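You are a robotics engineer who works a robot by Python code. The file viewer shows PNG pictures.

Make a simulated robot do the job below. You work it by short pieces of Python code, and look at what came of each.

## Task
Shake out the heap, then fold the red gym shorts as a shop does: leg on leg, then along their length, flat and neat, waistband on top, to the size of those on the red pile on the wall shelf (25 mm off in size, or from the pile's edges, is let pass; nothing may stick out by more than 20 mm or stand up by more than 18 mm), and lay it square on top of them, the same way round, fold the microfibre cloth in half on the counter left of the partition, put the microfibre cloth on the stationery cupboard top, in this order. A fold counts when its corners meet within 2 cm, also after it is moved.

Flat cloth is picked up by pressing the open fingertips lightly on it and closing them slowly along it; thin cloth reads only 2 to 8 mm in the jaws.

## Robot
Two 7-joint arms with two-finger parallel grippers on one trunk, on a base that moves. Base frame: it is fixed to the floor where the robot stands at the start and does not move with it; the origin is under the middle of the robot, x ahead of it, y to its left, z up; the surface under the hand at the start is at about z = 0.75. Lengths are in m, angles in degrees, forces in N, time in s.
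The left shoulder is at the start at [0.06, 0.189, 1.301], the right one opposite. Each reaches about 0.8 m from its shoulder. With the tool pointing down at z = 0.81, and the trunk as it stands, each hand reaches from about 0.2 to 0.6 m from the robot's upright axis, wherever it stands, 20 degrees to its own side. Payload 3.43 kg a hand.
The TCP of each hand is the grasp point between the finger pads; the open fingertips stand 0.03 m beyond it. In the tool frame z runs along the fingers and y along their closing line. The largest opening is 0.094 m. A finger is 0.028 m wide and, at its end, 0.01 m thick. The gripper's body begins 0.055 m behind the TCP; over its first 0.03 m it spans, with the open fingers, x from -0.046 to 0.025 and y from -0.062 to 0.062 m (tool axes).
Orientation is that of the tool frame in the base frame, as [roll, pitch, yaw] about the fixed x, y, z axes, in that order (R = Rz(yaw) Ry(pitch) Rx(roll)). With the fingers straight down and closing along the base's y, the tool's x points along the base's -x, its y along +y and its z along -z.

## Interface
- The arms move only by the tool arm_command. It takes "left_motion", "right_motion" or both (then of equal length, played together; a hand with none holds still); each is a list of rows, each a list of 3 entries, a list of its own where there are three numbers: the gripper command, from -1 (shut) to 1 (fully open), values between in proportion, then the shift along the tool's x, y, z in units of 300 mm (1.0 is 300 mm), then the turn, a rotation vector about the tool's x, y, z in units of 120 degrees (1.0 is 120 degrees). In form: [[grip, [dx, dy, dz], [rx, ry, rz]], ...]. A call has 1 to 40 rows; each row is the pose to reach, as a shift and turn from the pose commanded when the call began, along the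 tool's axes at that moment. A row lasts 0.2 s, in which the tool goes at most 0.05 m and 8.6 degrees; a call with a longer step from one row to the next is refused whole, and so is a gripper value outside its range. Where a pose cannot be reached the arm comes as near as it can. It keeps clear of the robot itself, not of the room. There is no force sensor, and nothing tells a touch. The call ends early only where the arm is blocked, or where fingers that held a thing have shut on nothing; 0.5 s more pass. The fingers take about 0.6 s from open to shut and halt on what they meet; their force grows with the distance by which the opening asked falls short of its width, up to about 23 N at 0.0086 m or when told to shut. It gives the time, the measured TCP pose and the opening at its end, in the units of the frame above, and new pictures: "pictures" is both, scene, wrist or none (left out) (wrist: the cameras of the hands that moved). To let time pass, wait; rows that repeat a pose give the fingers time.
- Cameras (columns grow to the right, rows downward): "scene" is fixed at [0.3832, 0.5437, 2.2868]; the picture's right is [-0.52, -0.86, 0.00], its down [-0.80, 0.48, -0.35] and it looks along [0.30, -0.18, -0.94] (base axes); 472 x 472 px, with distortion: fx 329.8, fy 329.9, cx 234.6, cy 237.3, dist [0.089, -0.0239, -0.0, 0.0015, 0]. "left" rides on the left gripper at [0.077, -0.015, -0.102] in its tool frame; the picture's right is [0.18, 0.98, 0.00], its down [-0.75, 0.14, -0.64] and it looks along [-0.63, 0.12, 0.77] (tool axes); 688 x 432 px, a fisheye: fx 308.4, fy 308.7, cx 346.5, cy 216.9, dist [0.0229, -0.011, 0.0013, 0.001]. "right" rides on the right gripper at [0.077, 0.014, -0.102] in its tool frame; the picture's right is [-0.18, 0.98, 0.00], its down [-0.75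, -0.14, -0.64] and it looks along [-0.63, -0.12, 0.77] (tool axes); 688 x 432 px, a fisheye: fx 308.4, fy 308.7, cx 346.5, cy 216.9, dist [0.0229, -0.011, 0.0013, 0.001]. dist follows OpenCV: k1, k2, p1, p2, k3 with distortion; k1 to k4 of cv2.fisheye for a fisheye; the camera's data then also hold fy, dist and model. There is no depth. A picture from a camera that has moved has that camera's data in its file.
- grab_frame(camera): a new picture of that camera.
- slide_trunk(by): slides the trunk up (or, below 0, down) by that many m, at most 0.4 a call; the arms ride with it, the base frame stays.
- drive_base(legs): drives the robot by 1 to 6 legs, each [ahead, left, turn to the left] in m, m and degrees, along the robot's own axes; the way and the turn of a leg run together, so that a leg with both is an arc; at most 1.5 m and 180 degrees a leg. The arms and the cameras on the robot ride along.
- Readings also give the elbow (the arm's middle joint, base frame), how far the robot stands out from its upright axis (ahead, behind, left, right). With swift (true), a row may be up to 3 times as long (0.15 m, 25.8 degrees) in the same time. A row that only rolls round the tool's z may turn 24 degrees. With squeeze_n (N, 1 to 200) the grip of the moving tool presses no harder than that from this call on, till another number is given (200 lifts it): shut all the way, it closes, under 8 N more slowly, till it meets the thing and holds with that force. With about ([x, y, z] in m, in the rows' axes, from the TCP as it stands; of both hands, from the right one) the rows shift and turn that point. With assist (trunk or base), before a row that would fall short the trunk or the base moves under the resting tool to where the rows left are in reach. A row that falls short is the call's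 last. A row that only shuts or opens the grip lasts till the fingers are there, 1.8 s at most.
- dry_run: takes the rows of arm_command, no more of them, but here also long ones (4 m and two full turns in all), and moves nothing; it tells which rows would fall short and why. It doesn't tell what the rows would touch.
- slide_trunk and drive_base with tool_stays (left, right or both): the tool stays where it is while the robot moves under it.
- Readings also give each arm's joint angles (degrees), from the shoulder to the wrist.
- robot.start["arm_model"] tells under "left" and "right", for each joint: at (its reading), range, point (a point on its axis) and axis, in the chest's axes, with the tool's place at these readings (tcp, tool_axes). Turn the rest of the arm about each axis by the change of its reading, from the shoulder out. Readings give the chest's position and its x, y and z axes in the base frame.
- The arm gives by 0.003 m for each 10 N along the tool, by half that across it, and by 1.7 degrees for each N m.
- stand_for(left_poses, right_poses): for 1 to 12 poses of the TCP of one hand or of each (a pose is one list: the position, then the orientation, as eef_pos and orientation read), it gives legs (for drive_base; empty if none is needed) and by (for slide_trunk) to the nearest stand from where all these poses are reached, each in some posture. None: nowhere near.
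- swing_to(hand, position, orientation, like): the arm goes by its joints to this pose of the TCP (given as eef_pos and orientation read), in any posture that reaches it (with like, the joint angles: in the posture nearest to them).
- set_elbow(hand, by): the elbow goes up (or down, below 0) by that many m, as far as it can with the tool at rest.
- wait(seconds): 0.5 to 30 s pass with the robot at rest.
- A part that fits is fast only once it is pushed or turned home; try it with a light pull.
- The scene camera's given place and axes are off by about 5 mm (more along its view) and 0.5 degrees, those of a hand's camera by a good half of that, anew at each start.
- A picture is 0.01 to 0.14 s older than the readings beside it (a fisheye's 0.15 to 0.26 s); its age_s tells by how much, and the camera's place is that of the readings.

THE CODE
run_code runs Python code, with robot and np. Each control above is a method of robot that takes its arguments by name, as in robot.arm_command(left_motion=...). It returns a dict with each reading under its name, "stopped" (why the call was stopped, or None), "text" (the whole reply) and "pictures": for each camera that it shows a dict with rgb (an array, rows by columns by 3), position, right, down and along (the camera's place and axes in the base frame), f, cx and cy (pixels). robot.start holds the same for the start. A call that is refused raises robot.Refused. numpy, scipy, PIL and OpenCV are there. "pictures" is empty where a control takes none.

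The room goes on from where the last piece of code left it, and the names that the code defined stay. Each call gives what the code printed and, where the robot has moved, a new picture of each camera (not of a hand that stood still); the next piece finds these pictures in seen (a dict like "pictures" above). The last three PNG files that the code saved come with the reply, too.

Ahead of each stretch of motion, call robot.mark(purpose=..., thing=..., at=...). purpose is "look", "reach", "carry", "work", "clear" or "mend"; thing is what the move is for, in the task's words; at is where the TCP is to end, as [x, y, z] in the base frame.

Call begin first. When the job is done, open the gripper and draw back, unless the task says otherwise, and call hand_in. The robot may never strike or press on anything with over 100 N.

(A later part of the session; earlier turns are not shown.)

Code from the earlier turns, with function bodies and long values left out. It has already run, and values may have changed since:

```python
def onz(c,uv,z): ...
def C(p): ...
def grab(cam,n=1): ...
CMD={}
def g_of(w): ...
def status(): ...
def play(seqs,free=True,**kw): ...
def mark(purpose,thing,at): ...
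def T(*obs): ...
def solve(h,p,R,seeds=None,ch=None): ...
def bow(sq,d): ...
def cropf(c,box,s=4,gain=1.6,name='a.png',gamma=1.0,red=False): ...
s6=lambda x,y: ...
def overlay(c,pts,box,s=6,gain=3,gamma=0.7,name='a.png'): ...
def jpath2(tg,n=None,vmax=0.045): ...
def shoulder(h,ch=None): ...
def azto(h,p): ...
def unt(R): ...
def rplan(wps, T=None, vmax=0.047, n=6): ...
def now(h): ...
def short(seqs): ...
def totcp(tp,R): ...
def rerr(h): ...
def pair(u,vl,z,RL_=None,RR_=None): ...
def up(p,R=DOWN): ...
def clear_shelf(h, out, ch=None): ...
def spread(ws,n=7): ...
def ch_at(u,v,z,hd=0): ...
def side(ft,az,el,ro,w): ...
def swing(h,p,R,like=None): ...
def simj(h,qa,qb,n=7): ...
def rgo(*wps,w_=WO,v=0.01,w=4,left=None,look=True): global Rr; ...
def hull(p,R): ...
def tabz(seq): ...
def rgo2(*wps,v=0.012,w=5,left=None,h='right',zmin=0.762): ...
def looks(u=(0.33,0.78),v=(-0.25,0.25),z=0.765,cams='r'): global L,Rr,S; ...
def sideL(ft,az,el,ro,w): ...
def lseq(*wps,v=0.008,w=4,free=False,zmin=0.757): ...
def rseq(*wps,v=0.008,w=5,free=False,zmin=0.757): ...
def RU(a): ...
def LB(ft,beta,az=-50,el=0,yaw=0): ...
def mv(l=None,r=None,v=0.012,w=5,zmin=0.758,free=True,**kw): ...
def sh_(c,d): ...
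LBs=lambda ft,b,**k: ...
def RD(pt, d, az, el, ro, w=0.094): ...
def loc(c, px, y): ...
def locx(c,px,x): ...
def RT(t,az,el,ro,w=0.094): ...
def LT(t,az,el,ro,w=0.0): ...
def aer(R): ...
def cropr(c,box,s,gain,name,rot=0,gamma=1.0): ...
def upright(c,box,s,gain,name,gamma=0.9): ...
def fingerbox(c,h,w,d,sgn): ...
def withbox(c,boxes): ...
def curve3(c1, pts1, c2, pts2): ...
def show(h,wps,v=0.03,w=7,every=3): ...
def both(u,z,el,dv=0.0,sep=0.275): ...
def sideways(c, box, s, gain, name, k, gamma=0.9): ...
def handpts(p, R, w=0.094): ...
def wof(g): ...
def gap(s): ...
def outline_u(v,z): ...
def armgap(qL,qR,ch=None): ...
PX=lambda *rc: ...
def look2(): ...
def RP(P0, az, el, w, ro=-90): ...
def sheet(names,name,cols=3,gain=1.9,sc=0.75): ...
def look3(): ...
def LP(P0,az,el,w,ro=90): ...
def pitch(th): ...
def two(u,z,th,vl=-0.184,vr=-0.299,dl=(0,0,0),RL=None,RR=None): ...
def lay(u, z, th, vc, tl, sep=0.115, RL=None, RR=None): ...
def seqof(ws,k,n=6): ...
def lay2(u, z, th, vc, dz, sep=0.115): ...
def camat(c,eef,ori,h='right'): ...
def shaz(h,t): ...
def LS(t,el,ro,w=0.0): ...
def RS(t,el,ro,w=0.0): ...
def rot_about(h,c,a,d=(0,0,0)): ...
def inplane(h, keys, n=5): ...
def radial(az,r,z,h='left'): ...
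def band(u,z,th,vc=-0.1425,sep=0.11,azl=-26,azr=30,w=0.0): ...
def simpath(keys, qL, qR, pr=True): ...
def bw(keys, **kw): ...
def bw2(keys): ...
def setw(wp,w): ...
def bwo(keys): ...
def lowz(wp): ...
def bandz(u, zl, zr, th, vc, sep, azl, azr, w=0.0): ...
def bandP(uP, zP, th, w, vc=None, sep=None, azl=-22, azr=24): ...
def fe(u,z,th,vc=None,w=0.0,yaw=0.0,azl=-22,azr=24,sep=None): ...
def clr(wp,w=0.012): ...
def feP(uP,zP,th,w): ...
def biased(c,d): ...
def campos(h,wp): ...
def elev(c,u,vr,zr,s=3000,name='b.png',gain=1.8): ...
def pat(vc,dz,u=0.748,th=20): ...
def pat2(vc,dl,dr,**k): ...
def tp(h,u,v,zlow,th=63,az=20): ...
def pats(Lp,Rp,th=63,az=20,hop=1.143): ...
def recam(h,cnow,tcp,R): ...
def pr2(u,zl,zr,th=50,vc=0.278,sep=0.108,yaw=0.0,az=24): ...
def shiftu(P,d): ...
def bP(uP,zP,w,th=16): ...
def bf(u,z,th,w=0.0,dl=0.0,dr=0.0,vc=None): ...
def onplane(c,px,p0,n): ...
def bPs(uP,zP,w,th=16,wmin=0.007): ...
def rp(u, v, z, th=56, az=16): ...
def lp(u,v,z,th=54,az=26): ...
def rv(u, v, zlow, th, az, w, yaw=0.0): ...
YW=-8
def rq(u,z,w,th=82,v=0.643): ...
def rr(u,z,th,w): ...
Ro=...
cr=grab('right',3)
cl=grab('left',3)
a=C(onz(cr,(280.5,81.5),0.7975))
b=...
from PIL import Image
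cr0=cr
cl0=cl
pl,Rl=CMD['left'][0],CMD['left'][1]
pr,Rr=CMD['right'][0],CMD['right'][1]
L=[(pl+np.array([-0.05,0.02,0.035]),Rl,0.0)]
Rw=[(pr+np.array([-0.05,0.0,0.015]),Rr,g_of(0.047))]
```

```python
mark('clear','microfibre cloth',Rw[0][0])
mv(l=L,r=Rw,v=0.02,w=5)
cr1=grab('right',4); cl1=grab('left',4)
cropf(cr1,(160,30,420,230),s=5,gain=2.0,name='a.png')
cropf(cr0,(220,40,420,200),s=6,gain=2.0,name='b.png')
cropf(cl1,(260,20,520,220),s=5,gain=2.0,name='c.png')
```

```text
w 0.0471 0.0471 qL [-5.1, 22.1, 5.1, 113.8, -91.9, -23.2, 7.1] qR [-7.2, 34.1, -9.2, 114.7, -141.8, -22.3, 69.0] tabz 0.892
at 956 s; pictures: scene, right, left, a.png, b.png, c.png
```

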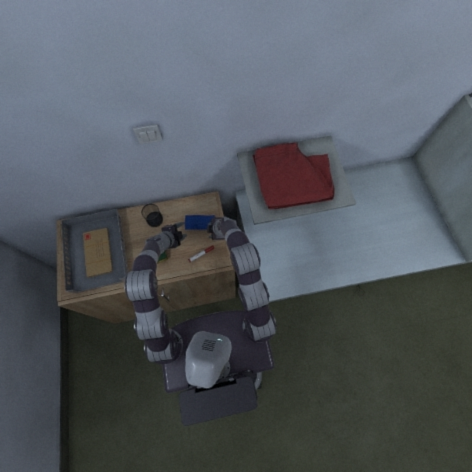

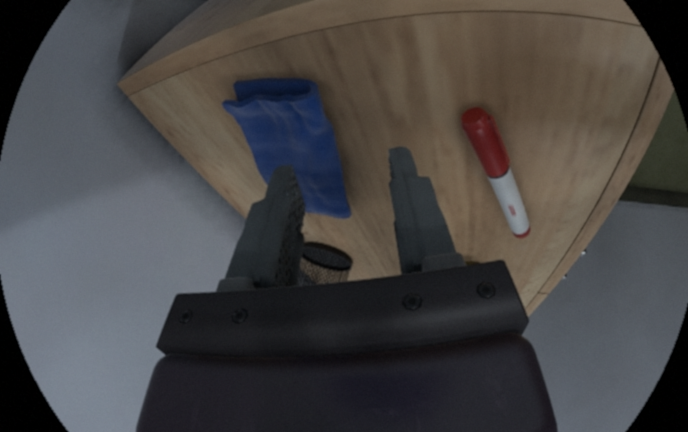

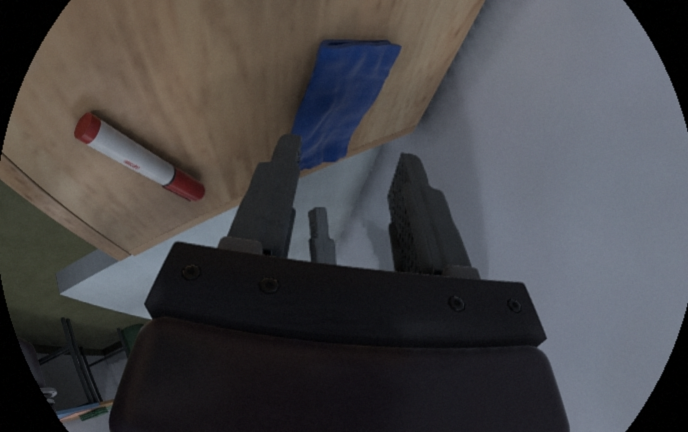

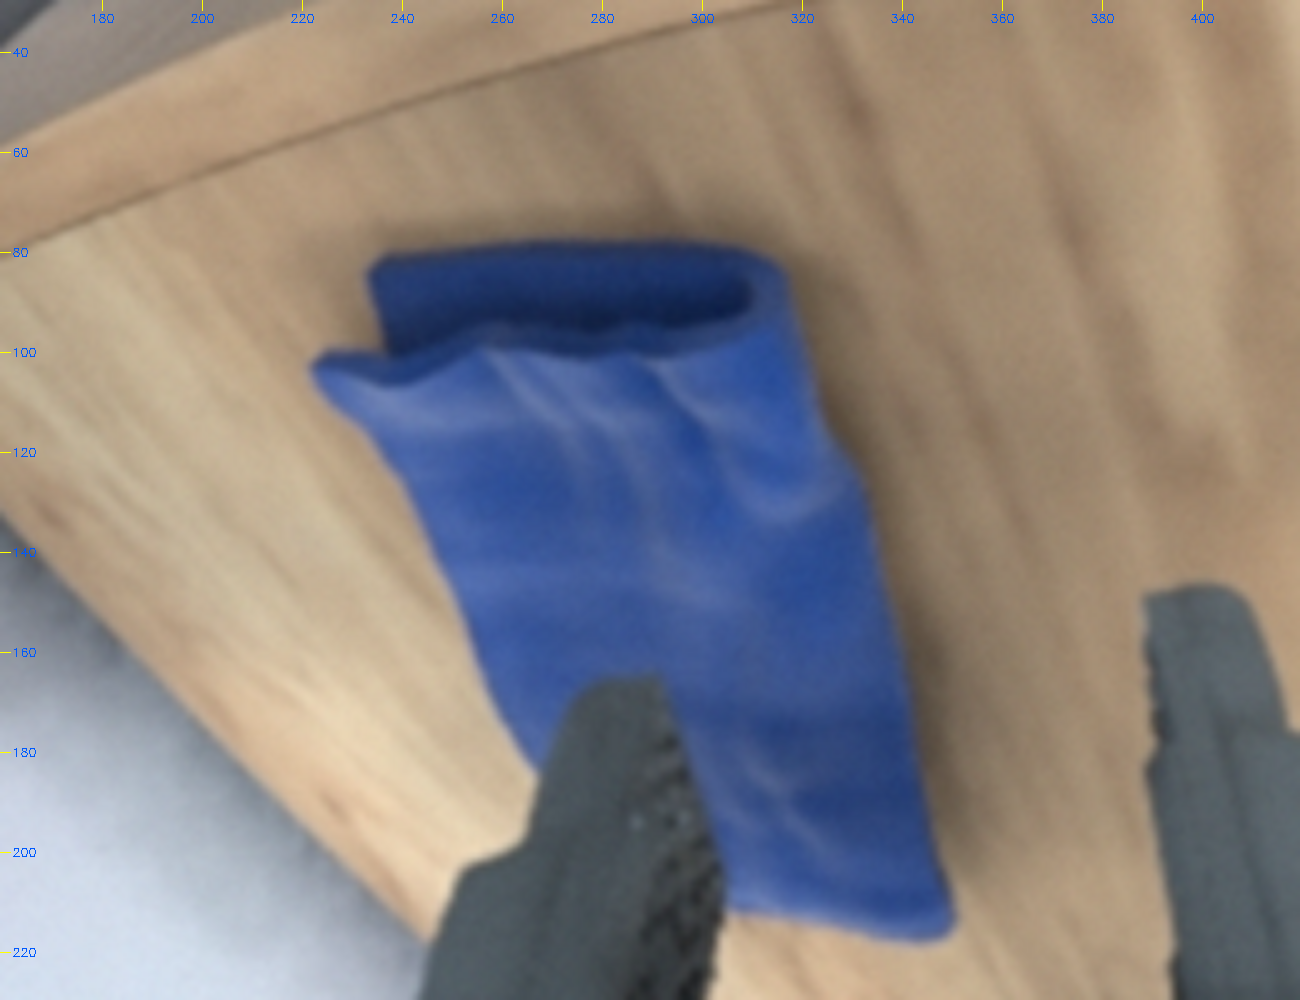

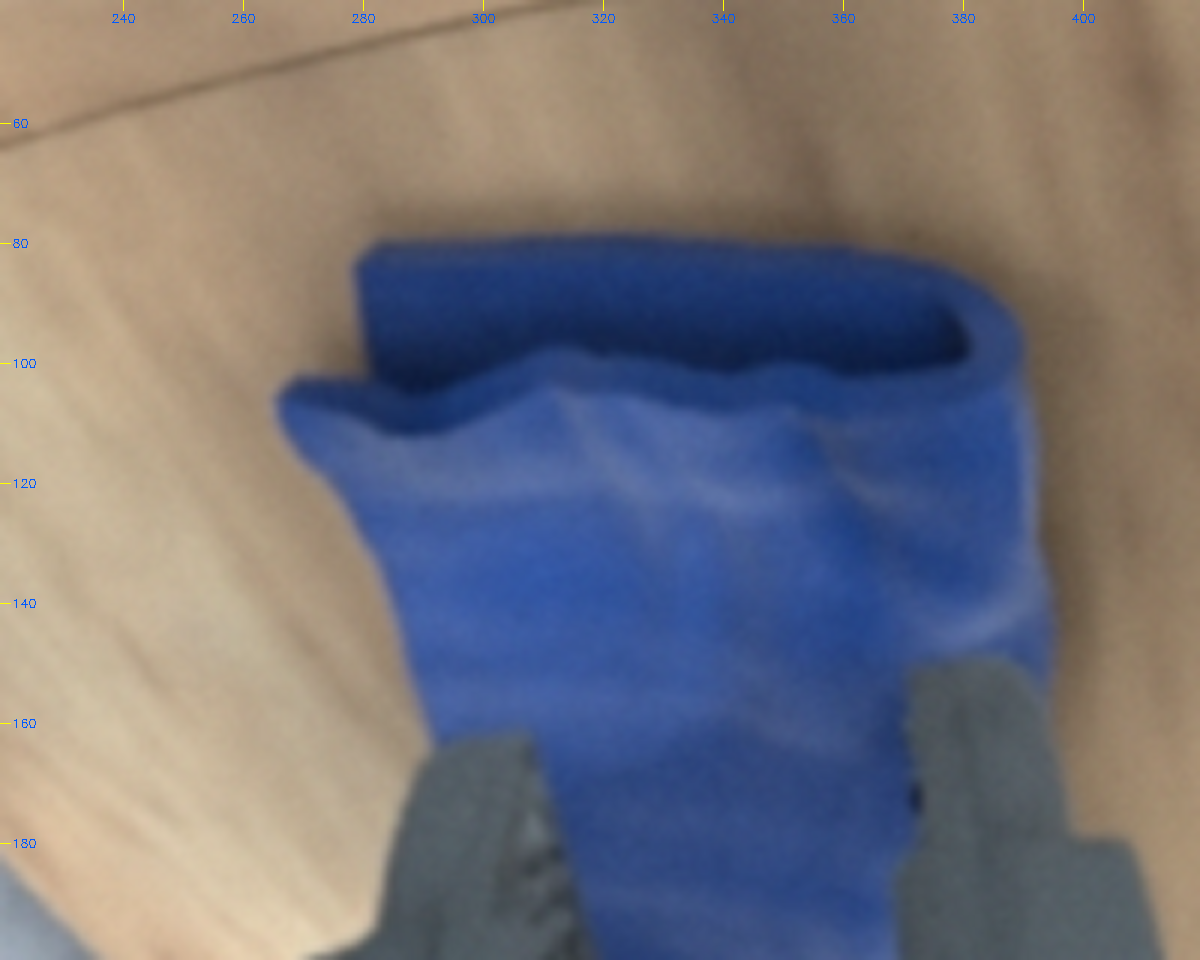

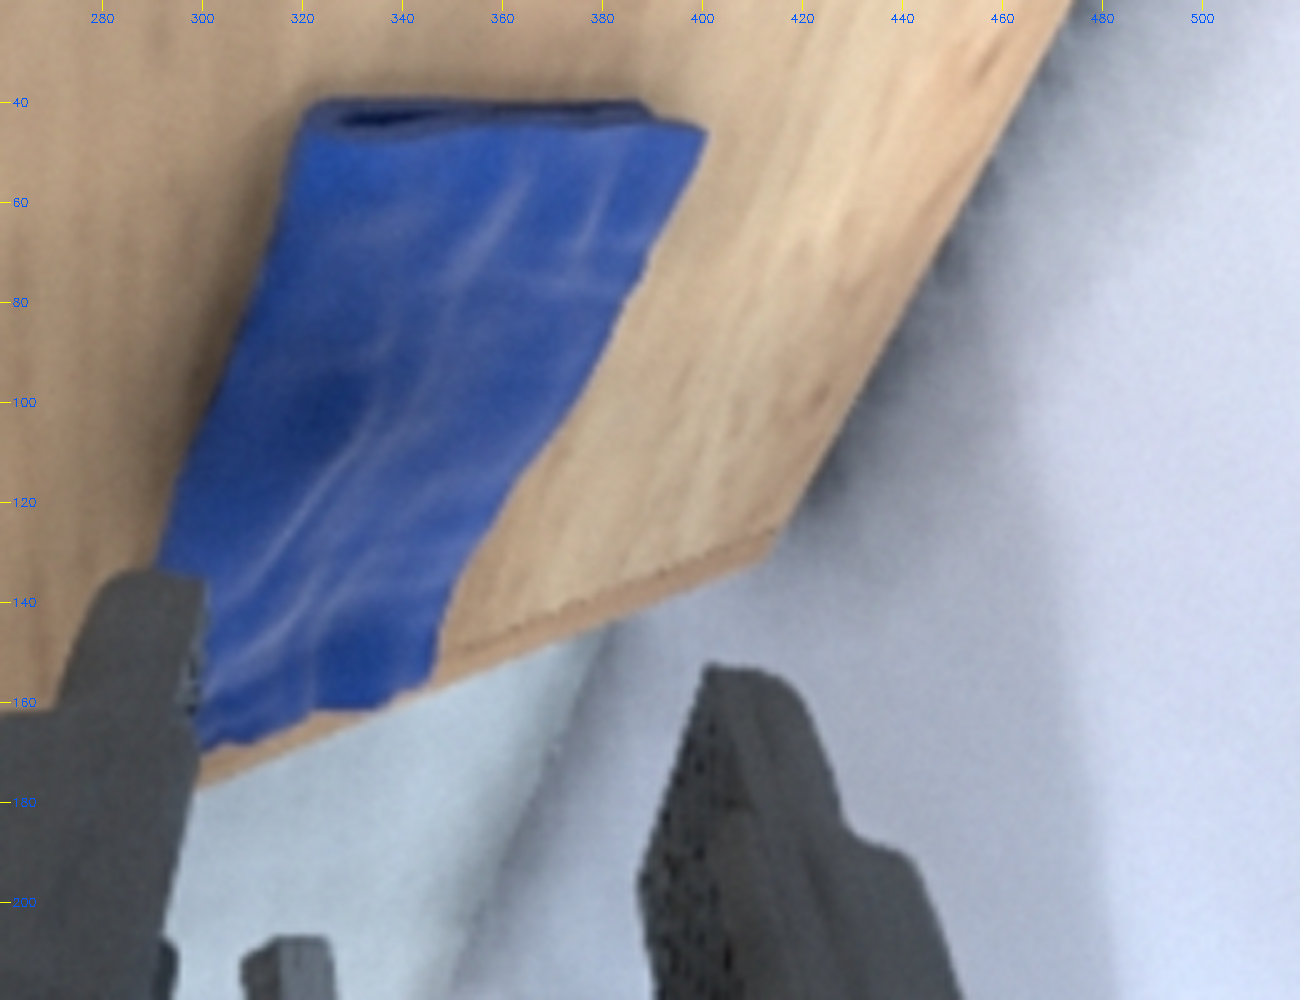

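```python
def gap(a0,a1,b0,b1,c0,c1):
    A,e1=T((c0,a0),(c1,a1)); B,e2=T((c0,b0),(c1,b1))
    print(A,B,e1,e2,'d',np.round(B-A,4),round(float(np.linalg.norm(B-A))*1000,1),'mm')
gap((280.0,82.0),(234.2,82.3),(267.0,104.3),(223.0,101.5),cr0,cr1)
gap((278.7,83.6),(232.8,83.8),(265.5,106),(221.5,103),cr0,cr1)
gap((282.5,79.8),(236.6,80.2),(269,102),(224.6,99.4),cr0,cr1)
cropf(cl0,(260,30,420,130),s=7,gain=2.0,name='a.png')
cropf(cl1,(300,15,420,90),s=9,gain=2.0,name='b.png')
```

```text
[0.8758 0.6225 0.7865] [0.8823 0.6282 0.801 ] [0.0005, 0.0005] [0.0005, 0.0005] d [0.0065 0.0057 0.0145] 16.9 mm
[0.8756 0.6222 0.7887] [0.8823 0.6278 0.803 ] [0.0006, 0.0006] [0.0006, 0.0006] d [0.0067 0.0057 0.0143] 16.8 mm
[0.8753 0.6228 0.7836] [0.881  0.6275 0.7996] [0.0005, 0.0005] [0.0005, 0.0005] d [0.0057 0.0047 0.016 ] 17.6 mm
at 956 s; pictures: a.png, b.png
```

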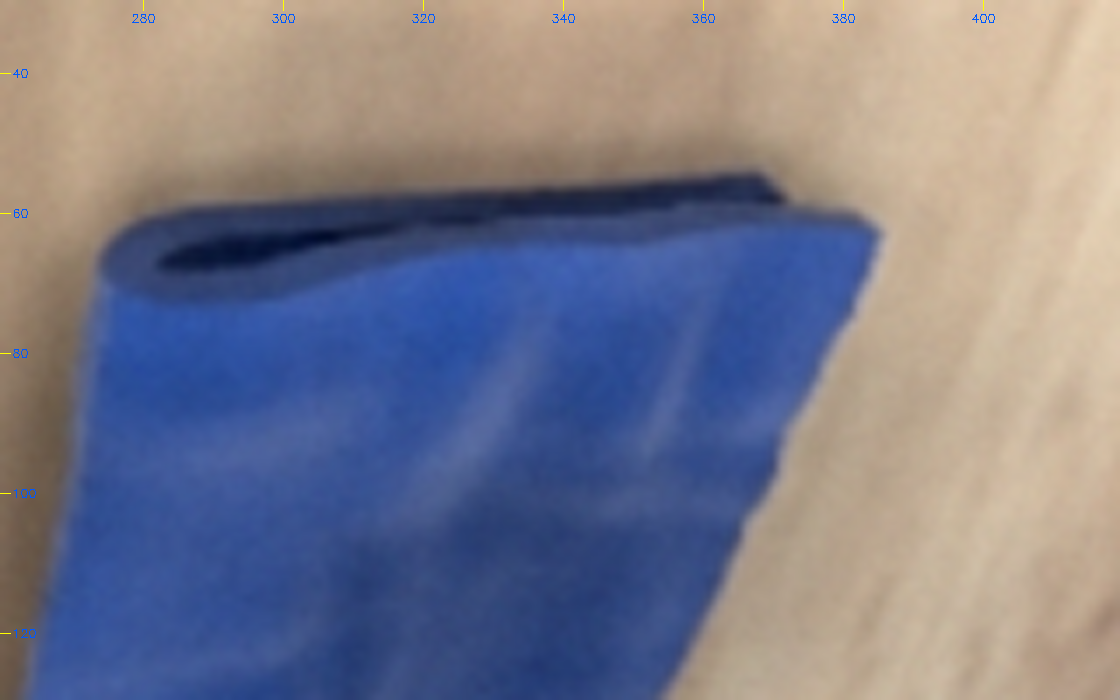

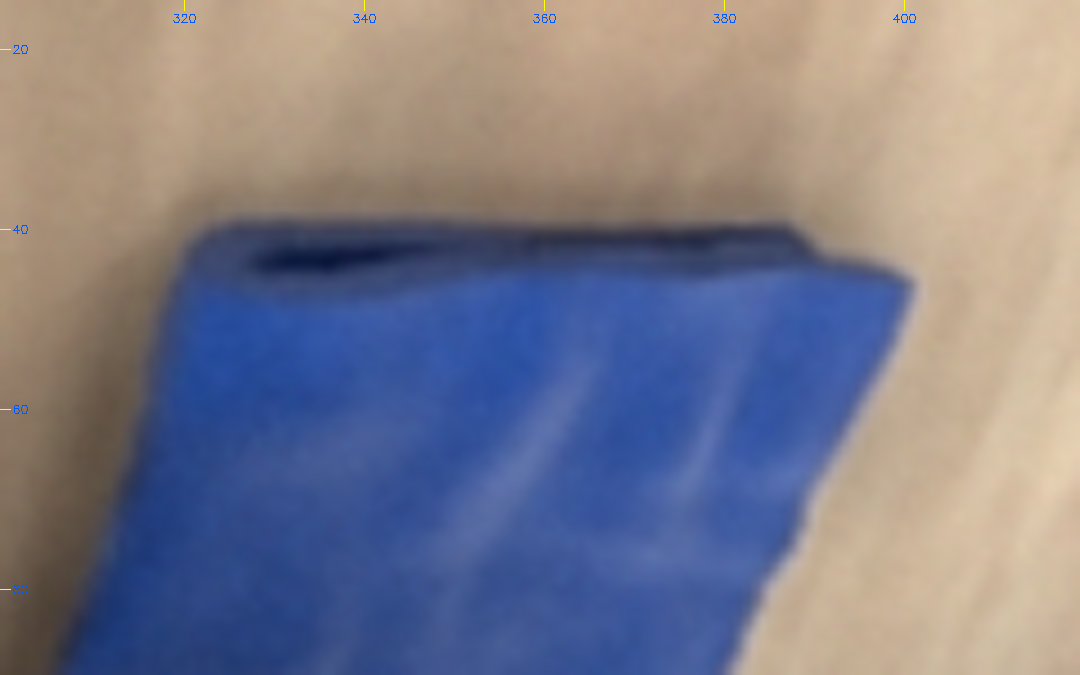

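```python
gap((369.8,56.3),(388.7,41.2),(383.7,61.8),(399.8,45.0),cl0,cl1)
pl,Rl=CMD['left'][0],CMD['left'][1]; pr,Rr=CMD['right'][0],CMD['right'][1]
L=[(pl+np.array([-0.11,0.04,0.06]),Rl,1.0)]
Rw=[(pr+np.array([-0.11,-0.02,0.09]),Rr,1.0)]
show('left',L,every=2); show('right',Rw,every=2)
print(L[0][0],Rw[0][0])
```

```text
[0.901  0.7494 0.7988] [0.9034 0.7531 0.8102] [0.0, 0.0] [0.0001, 0.0001] d [0.0024 0.0037 0.0114] 12.3 mm
left rows 5 short []
0 [ -5.  20.   5. 116. -92. -23.   7.] err 0.000 0.0 elb [0.46 0.9  1.27] wr [0.65 0.88 1.08]
2 [ -2.   8.   4. 128. -97. -26.  10.] err 0.000 0.0 elb [0.39 0.91 1.3 ] wr [0.59 0.9  1.11]
4 [   1.    0.    1.  135. -104.  -28.   15.] err 0.000 0.0 elb [0.34 0.91 1.31] wr [0.56 0.91 1.14]
shelf 0.35
right rows 5 short []
0 [  -7.   32.   -9.  117. -142.  -23.   69.] err 0.000 0.0 elb [0.48 0.55 1.26] wr [0.68 0.58 1.08]
2 [  -6.   18.  -11.  128. -146.  -26.   73.] err 0.000 0.0 elb [0.41 0.54 1.3 ] wr [0.62 0.57 1.13]
4 [  -6.    9.  -12.  134. -151.  -30.   78.] err 0.000 0.0 elb [0.36 0.54 1.31] wr [0.58 0.56 1.16]
shelf 0.115
[0.6636 0.8239 0.9868] [0.6516 0.6151 0.9741]
at 956 s; pictures: scene
```

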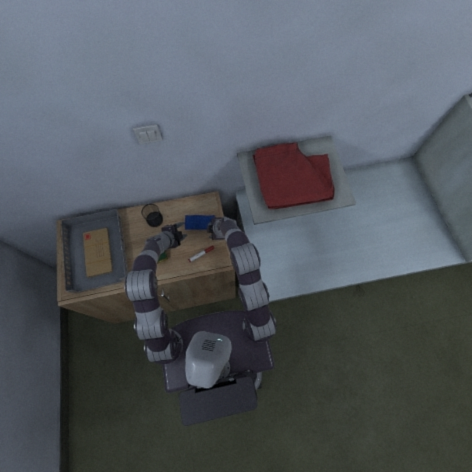

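```python
mark('clear','microfibre cloth',Rw[0][0])
mv(l=L,r=Rw,v=0.03,w=6)
cs=grab('scene',8)
cropf(cs,(220,120,370,240),s=8,gain=1.6,name='a.png')
cropf(cs,(40,180,260,330),s=5,gain=1.6,name='b.png')
s0=robot.start['pictures']['scene']
Image.fromarray(np.hstack([s0['rgb'],cs['rgb']])).resize((1888,944),Image.LANCZOS).save('c.png')
status()
```

```text
w 0.0939 0.0939 qL [1.5, 0.0, 1.5, 135.1, -105.1, -28.1, 15.6] qR [-5.7, 8.7, -11.4, 133.3, -151.3, -30.5, 78.1] tabz 0.915
t 957.7 stopped None base [0.2441 0.7178] 0.2 chest z 0.992
  left tcp [0.6638 0.8232 0.9866] tip [0.6796 0.8099 0.9648] z [ 0.53 -0.44 -0.73] y [ 0.81 -0.    0.59] w 0.0939 err [0. 0. 0.] 
      q [1.5, 0.0, 1.5, 135.1, -105.1, -28.1, 15.6] elb [0.343 0.909 1.309]
  right tcp [0.6524 0.6143 0.9745] tip [0.6625 0.6227 0.9475] z [ 0.34  0.28 -0.9 ] y [-0.94  0.13 -0.31] w 0.0939 err [0. 0. 0.] 
      q [-5.7, 8.7, -11.4, 133.3, -151.3, -30.5, 78.1] elb [0.355 0.534 1.31 ]
at 958 s; pictures: scene, right, left, a.png, b.png, c.png
```

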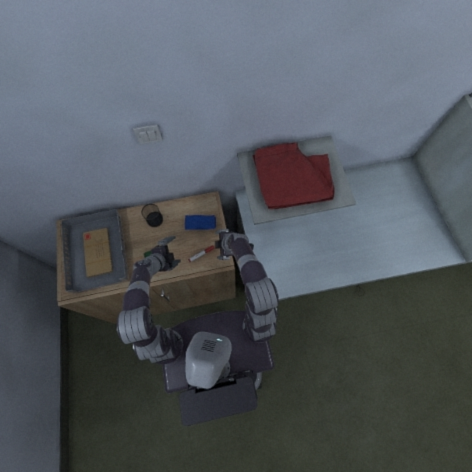

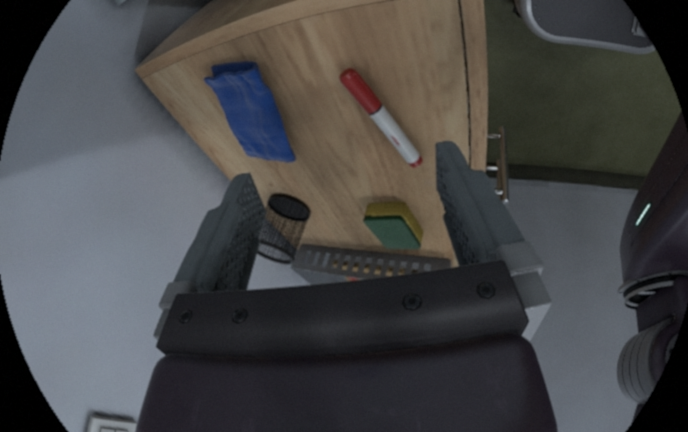

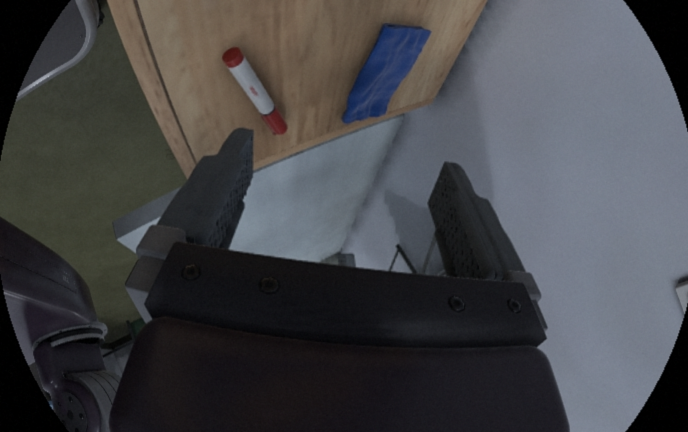

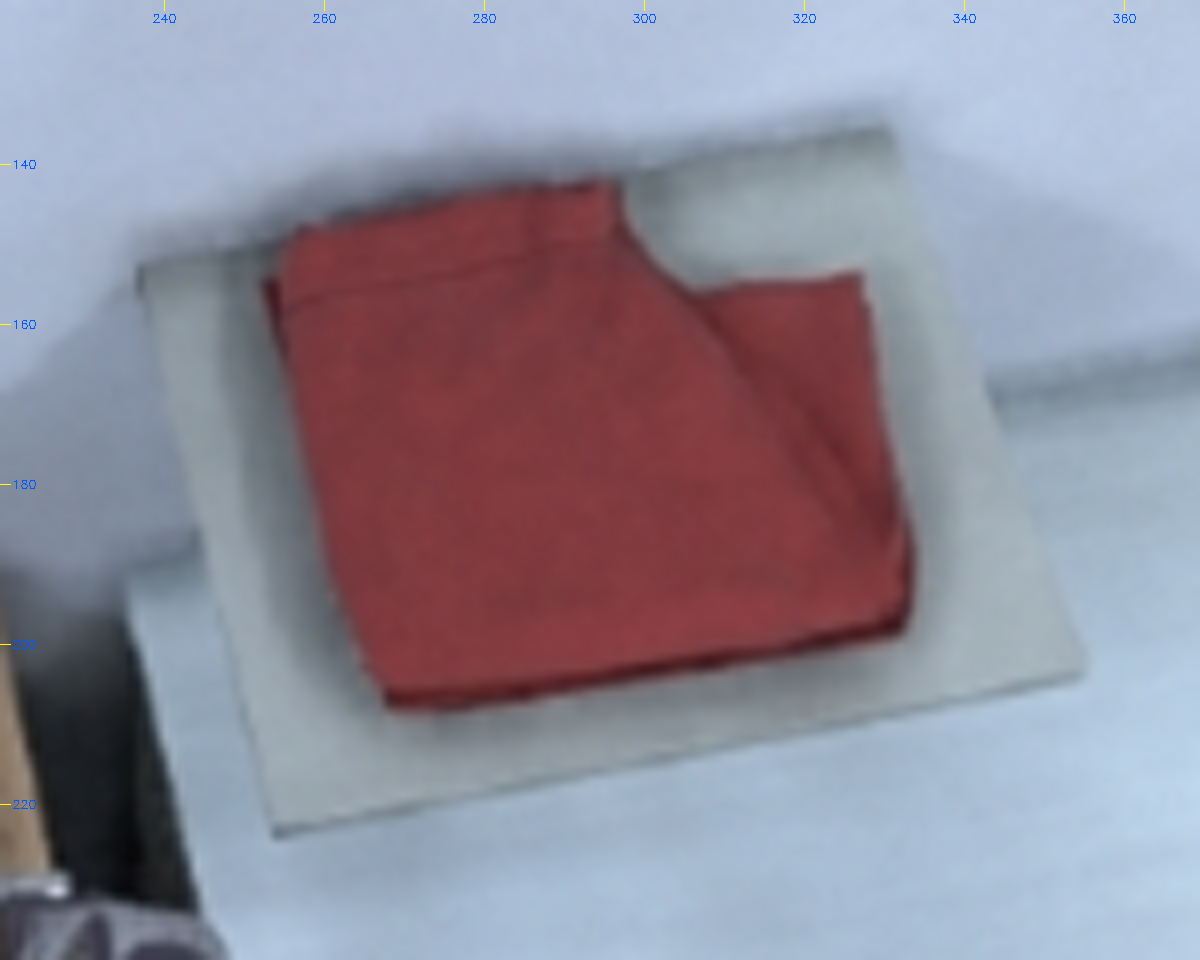

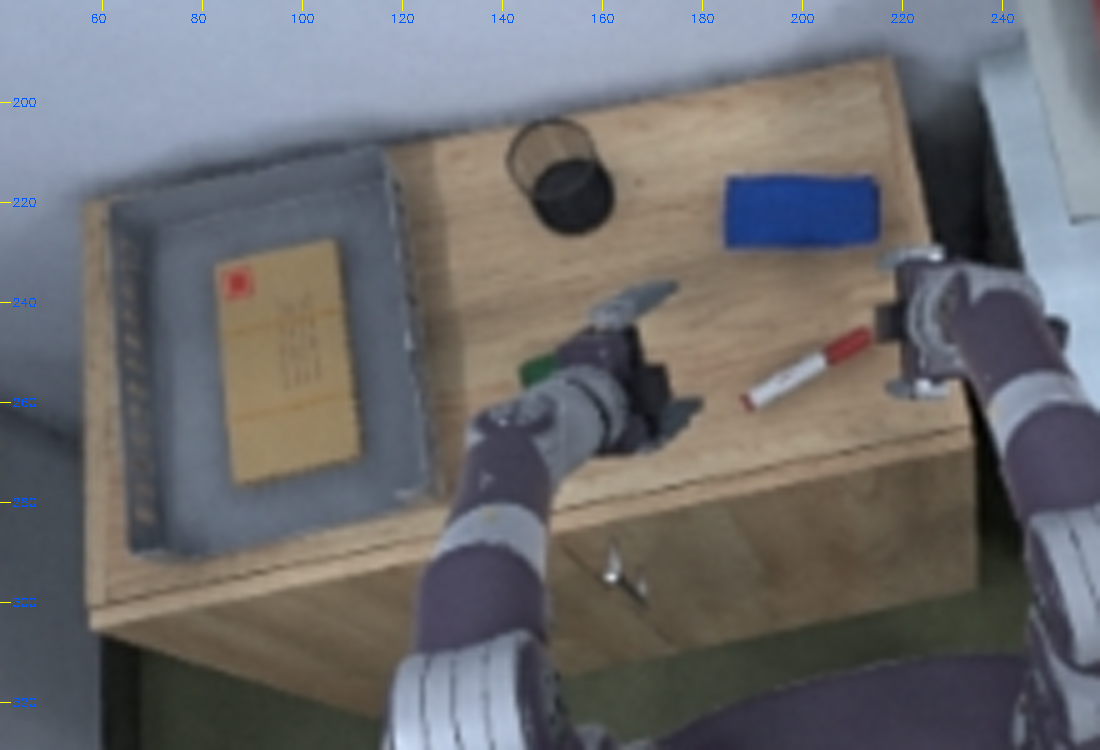

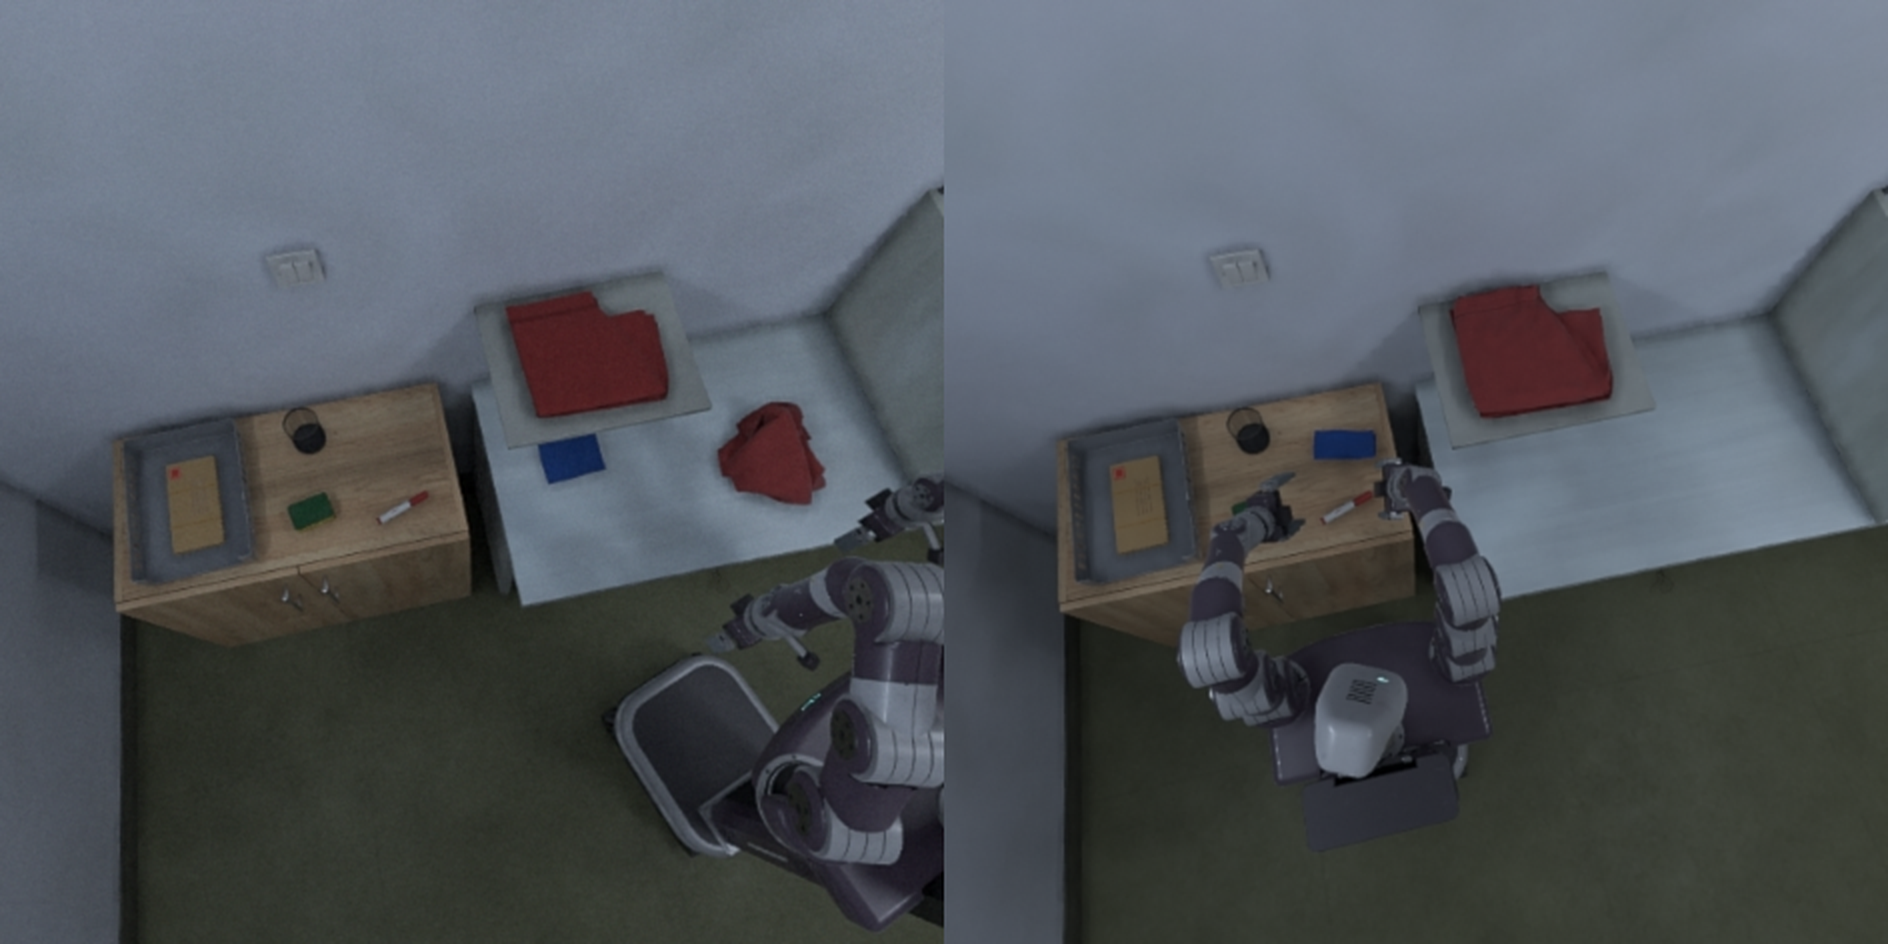

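```python
cr2=grab('right',6)
robot.wait(seconds=4)
cr3=grab('right',6)
cropf(cr2,(190,45,290,115),s=10,gain=2.0,name='a.png')
cropf(cr3,(190,45,290,115),s=10,gain=2.0,name='b.png')
```

```text
at 962 s; pictures: scene, a.png, b.png
```

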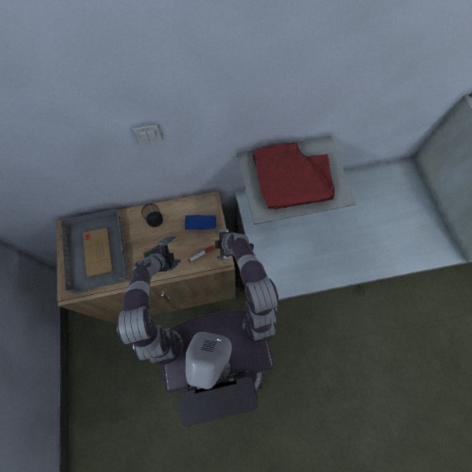

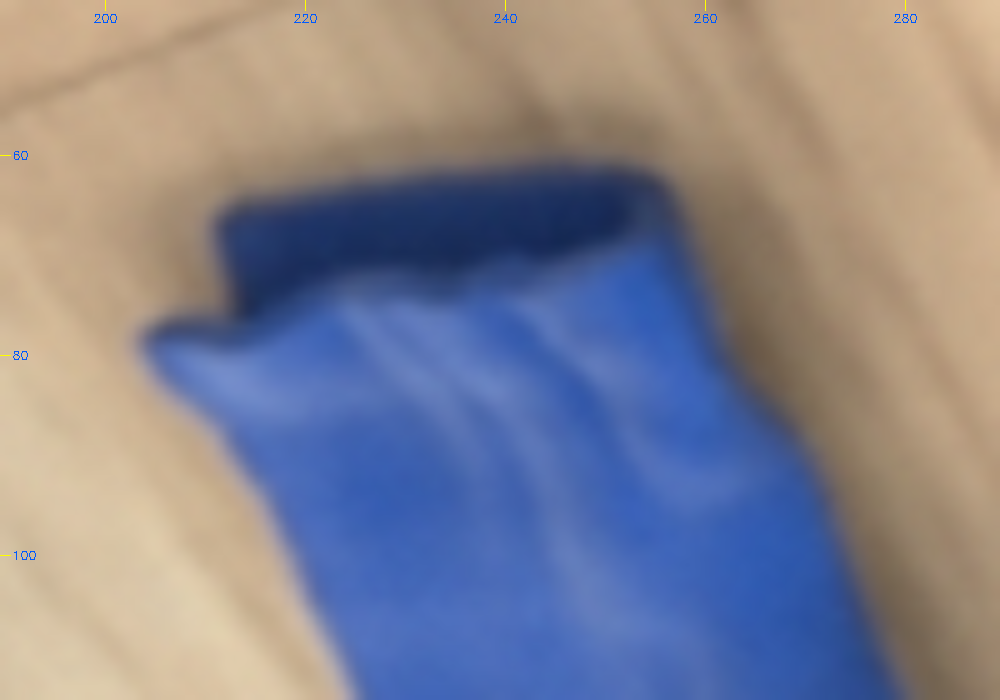

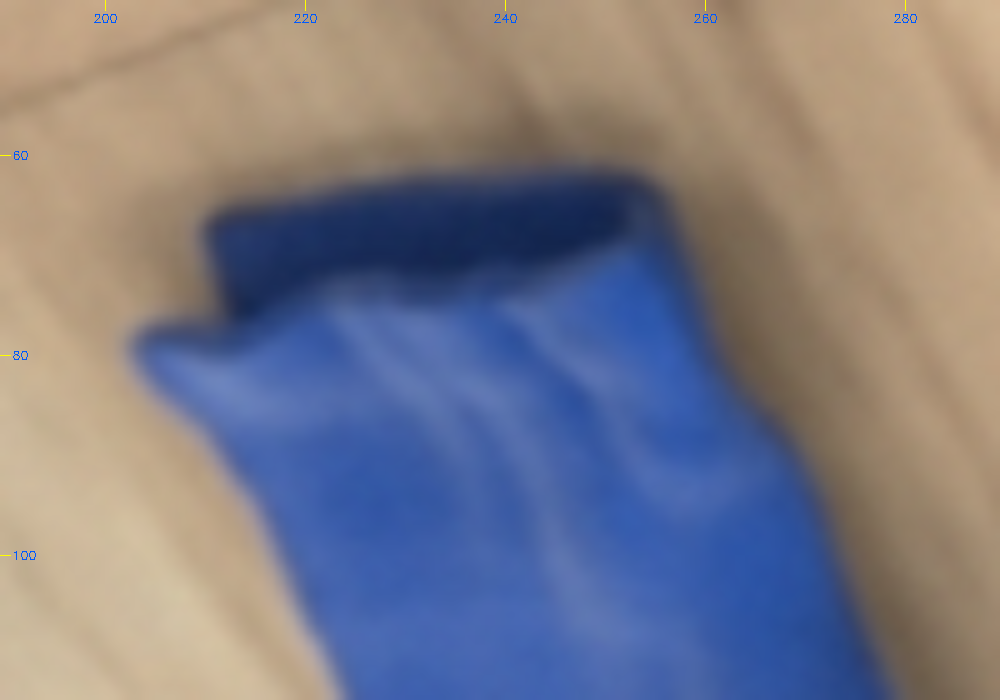

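```python
gap((280.0,82.0),(211.8,66.0),(267.0,104.3),(204.3,77.8),cr0,cr2)
robot.wait(seconds=10)
cr4=grab('right',6)
cropf(cr4,(190,45,290,115),s=10,gain=2.0,name='a.png')
```

```text
[0.8744 0.621  0.7878] [0.8796 0.6257 0.8031] [0.0001, 0.0001] [0.0002, 0.0002] d [0.0052 0.0047 0.0153] 16.9 mm
at 972 s; pictures: scene, a.png
```

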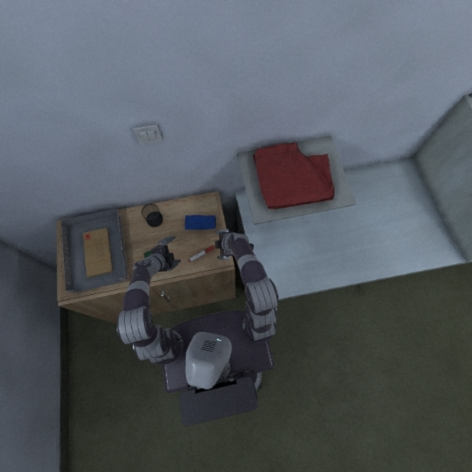

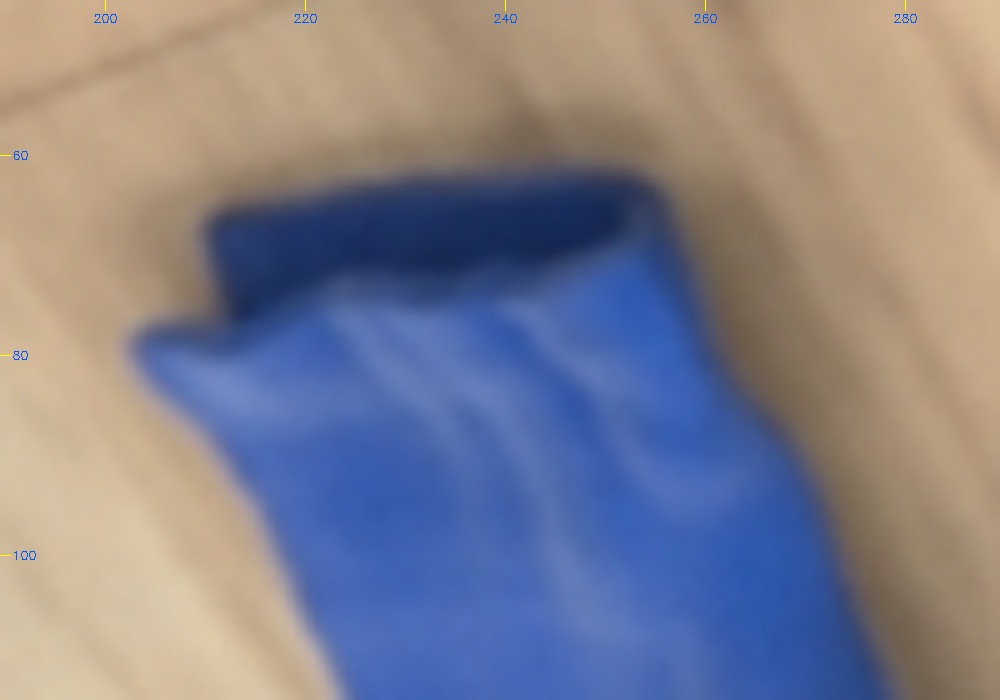

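Request:
hand_in()

```text
Handed in.
```

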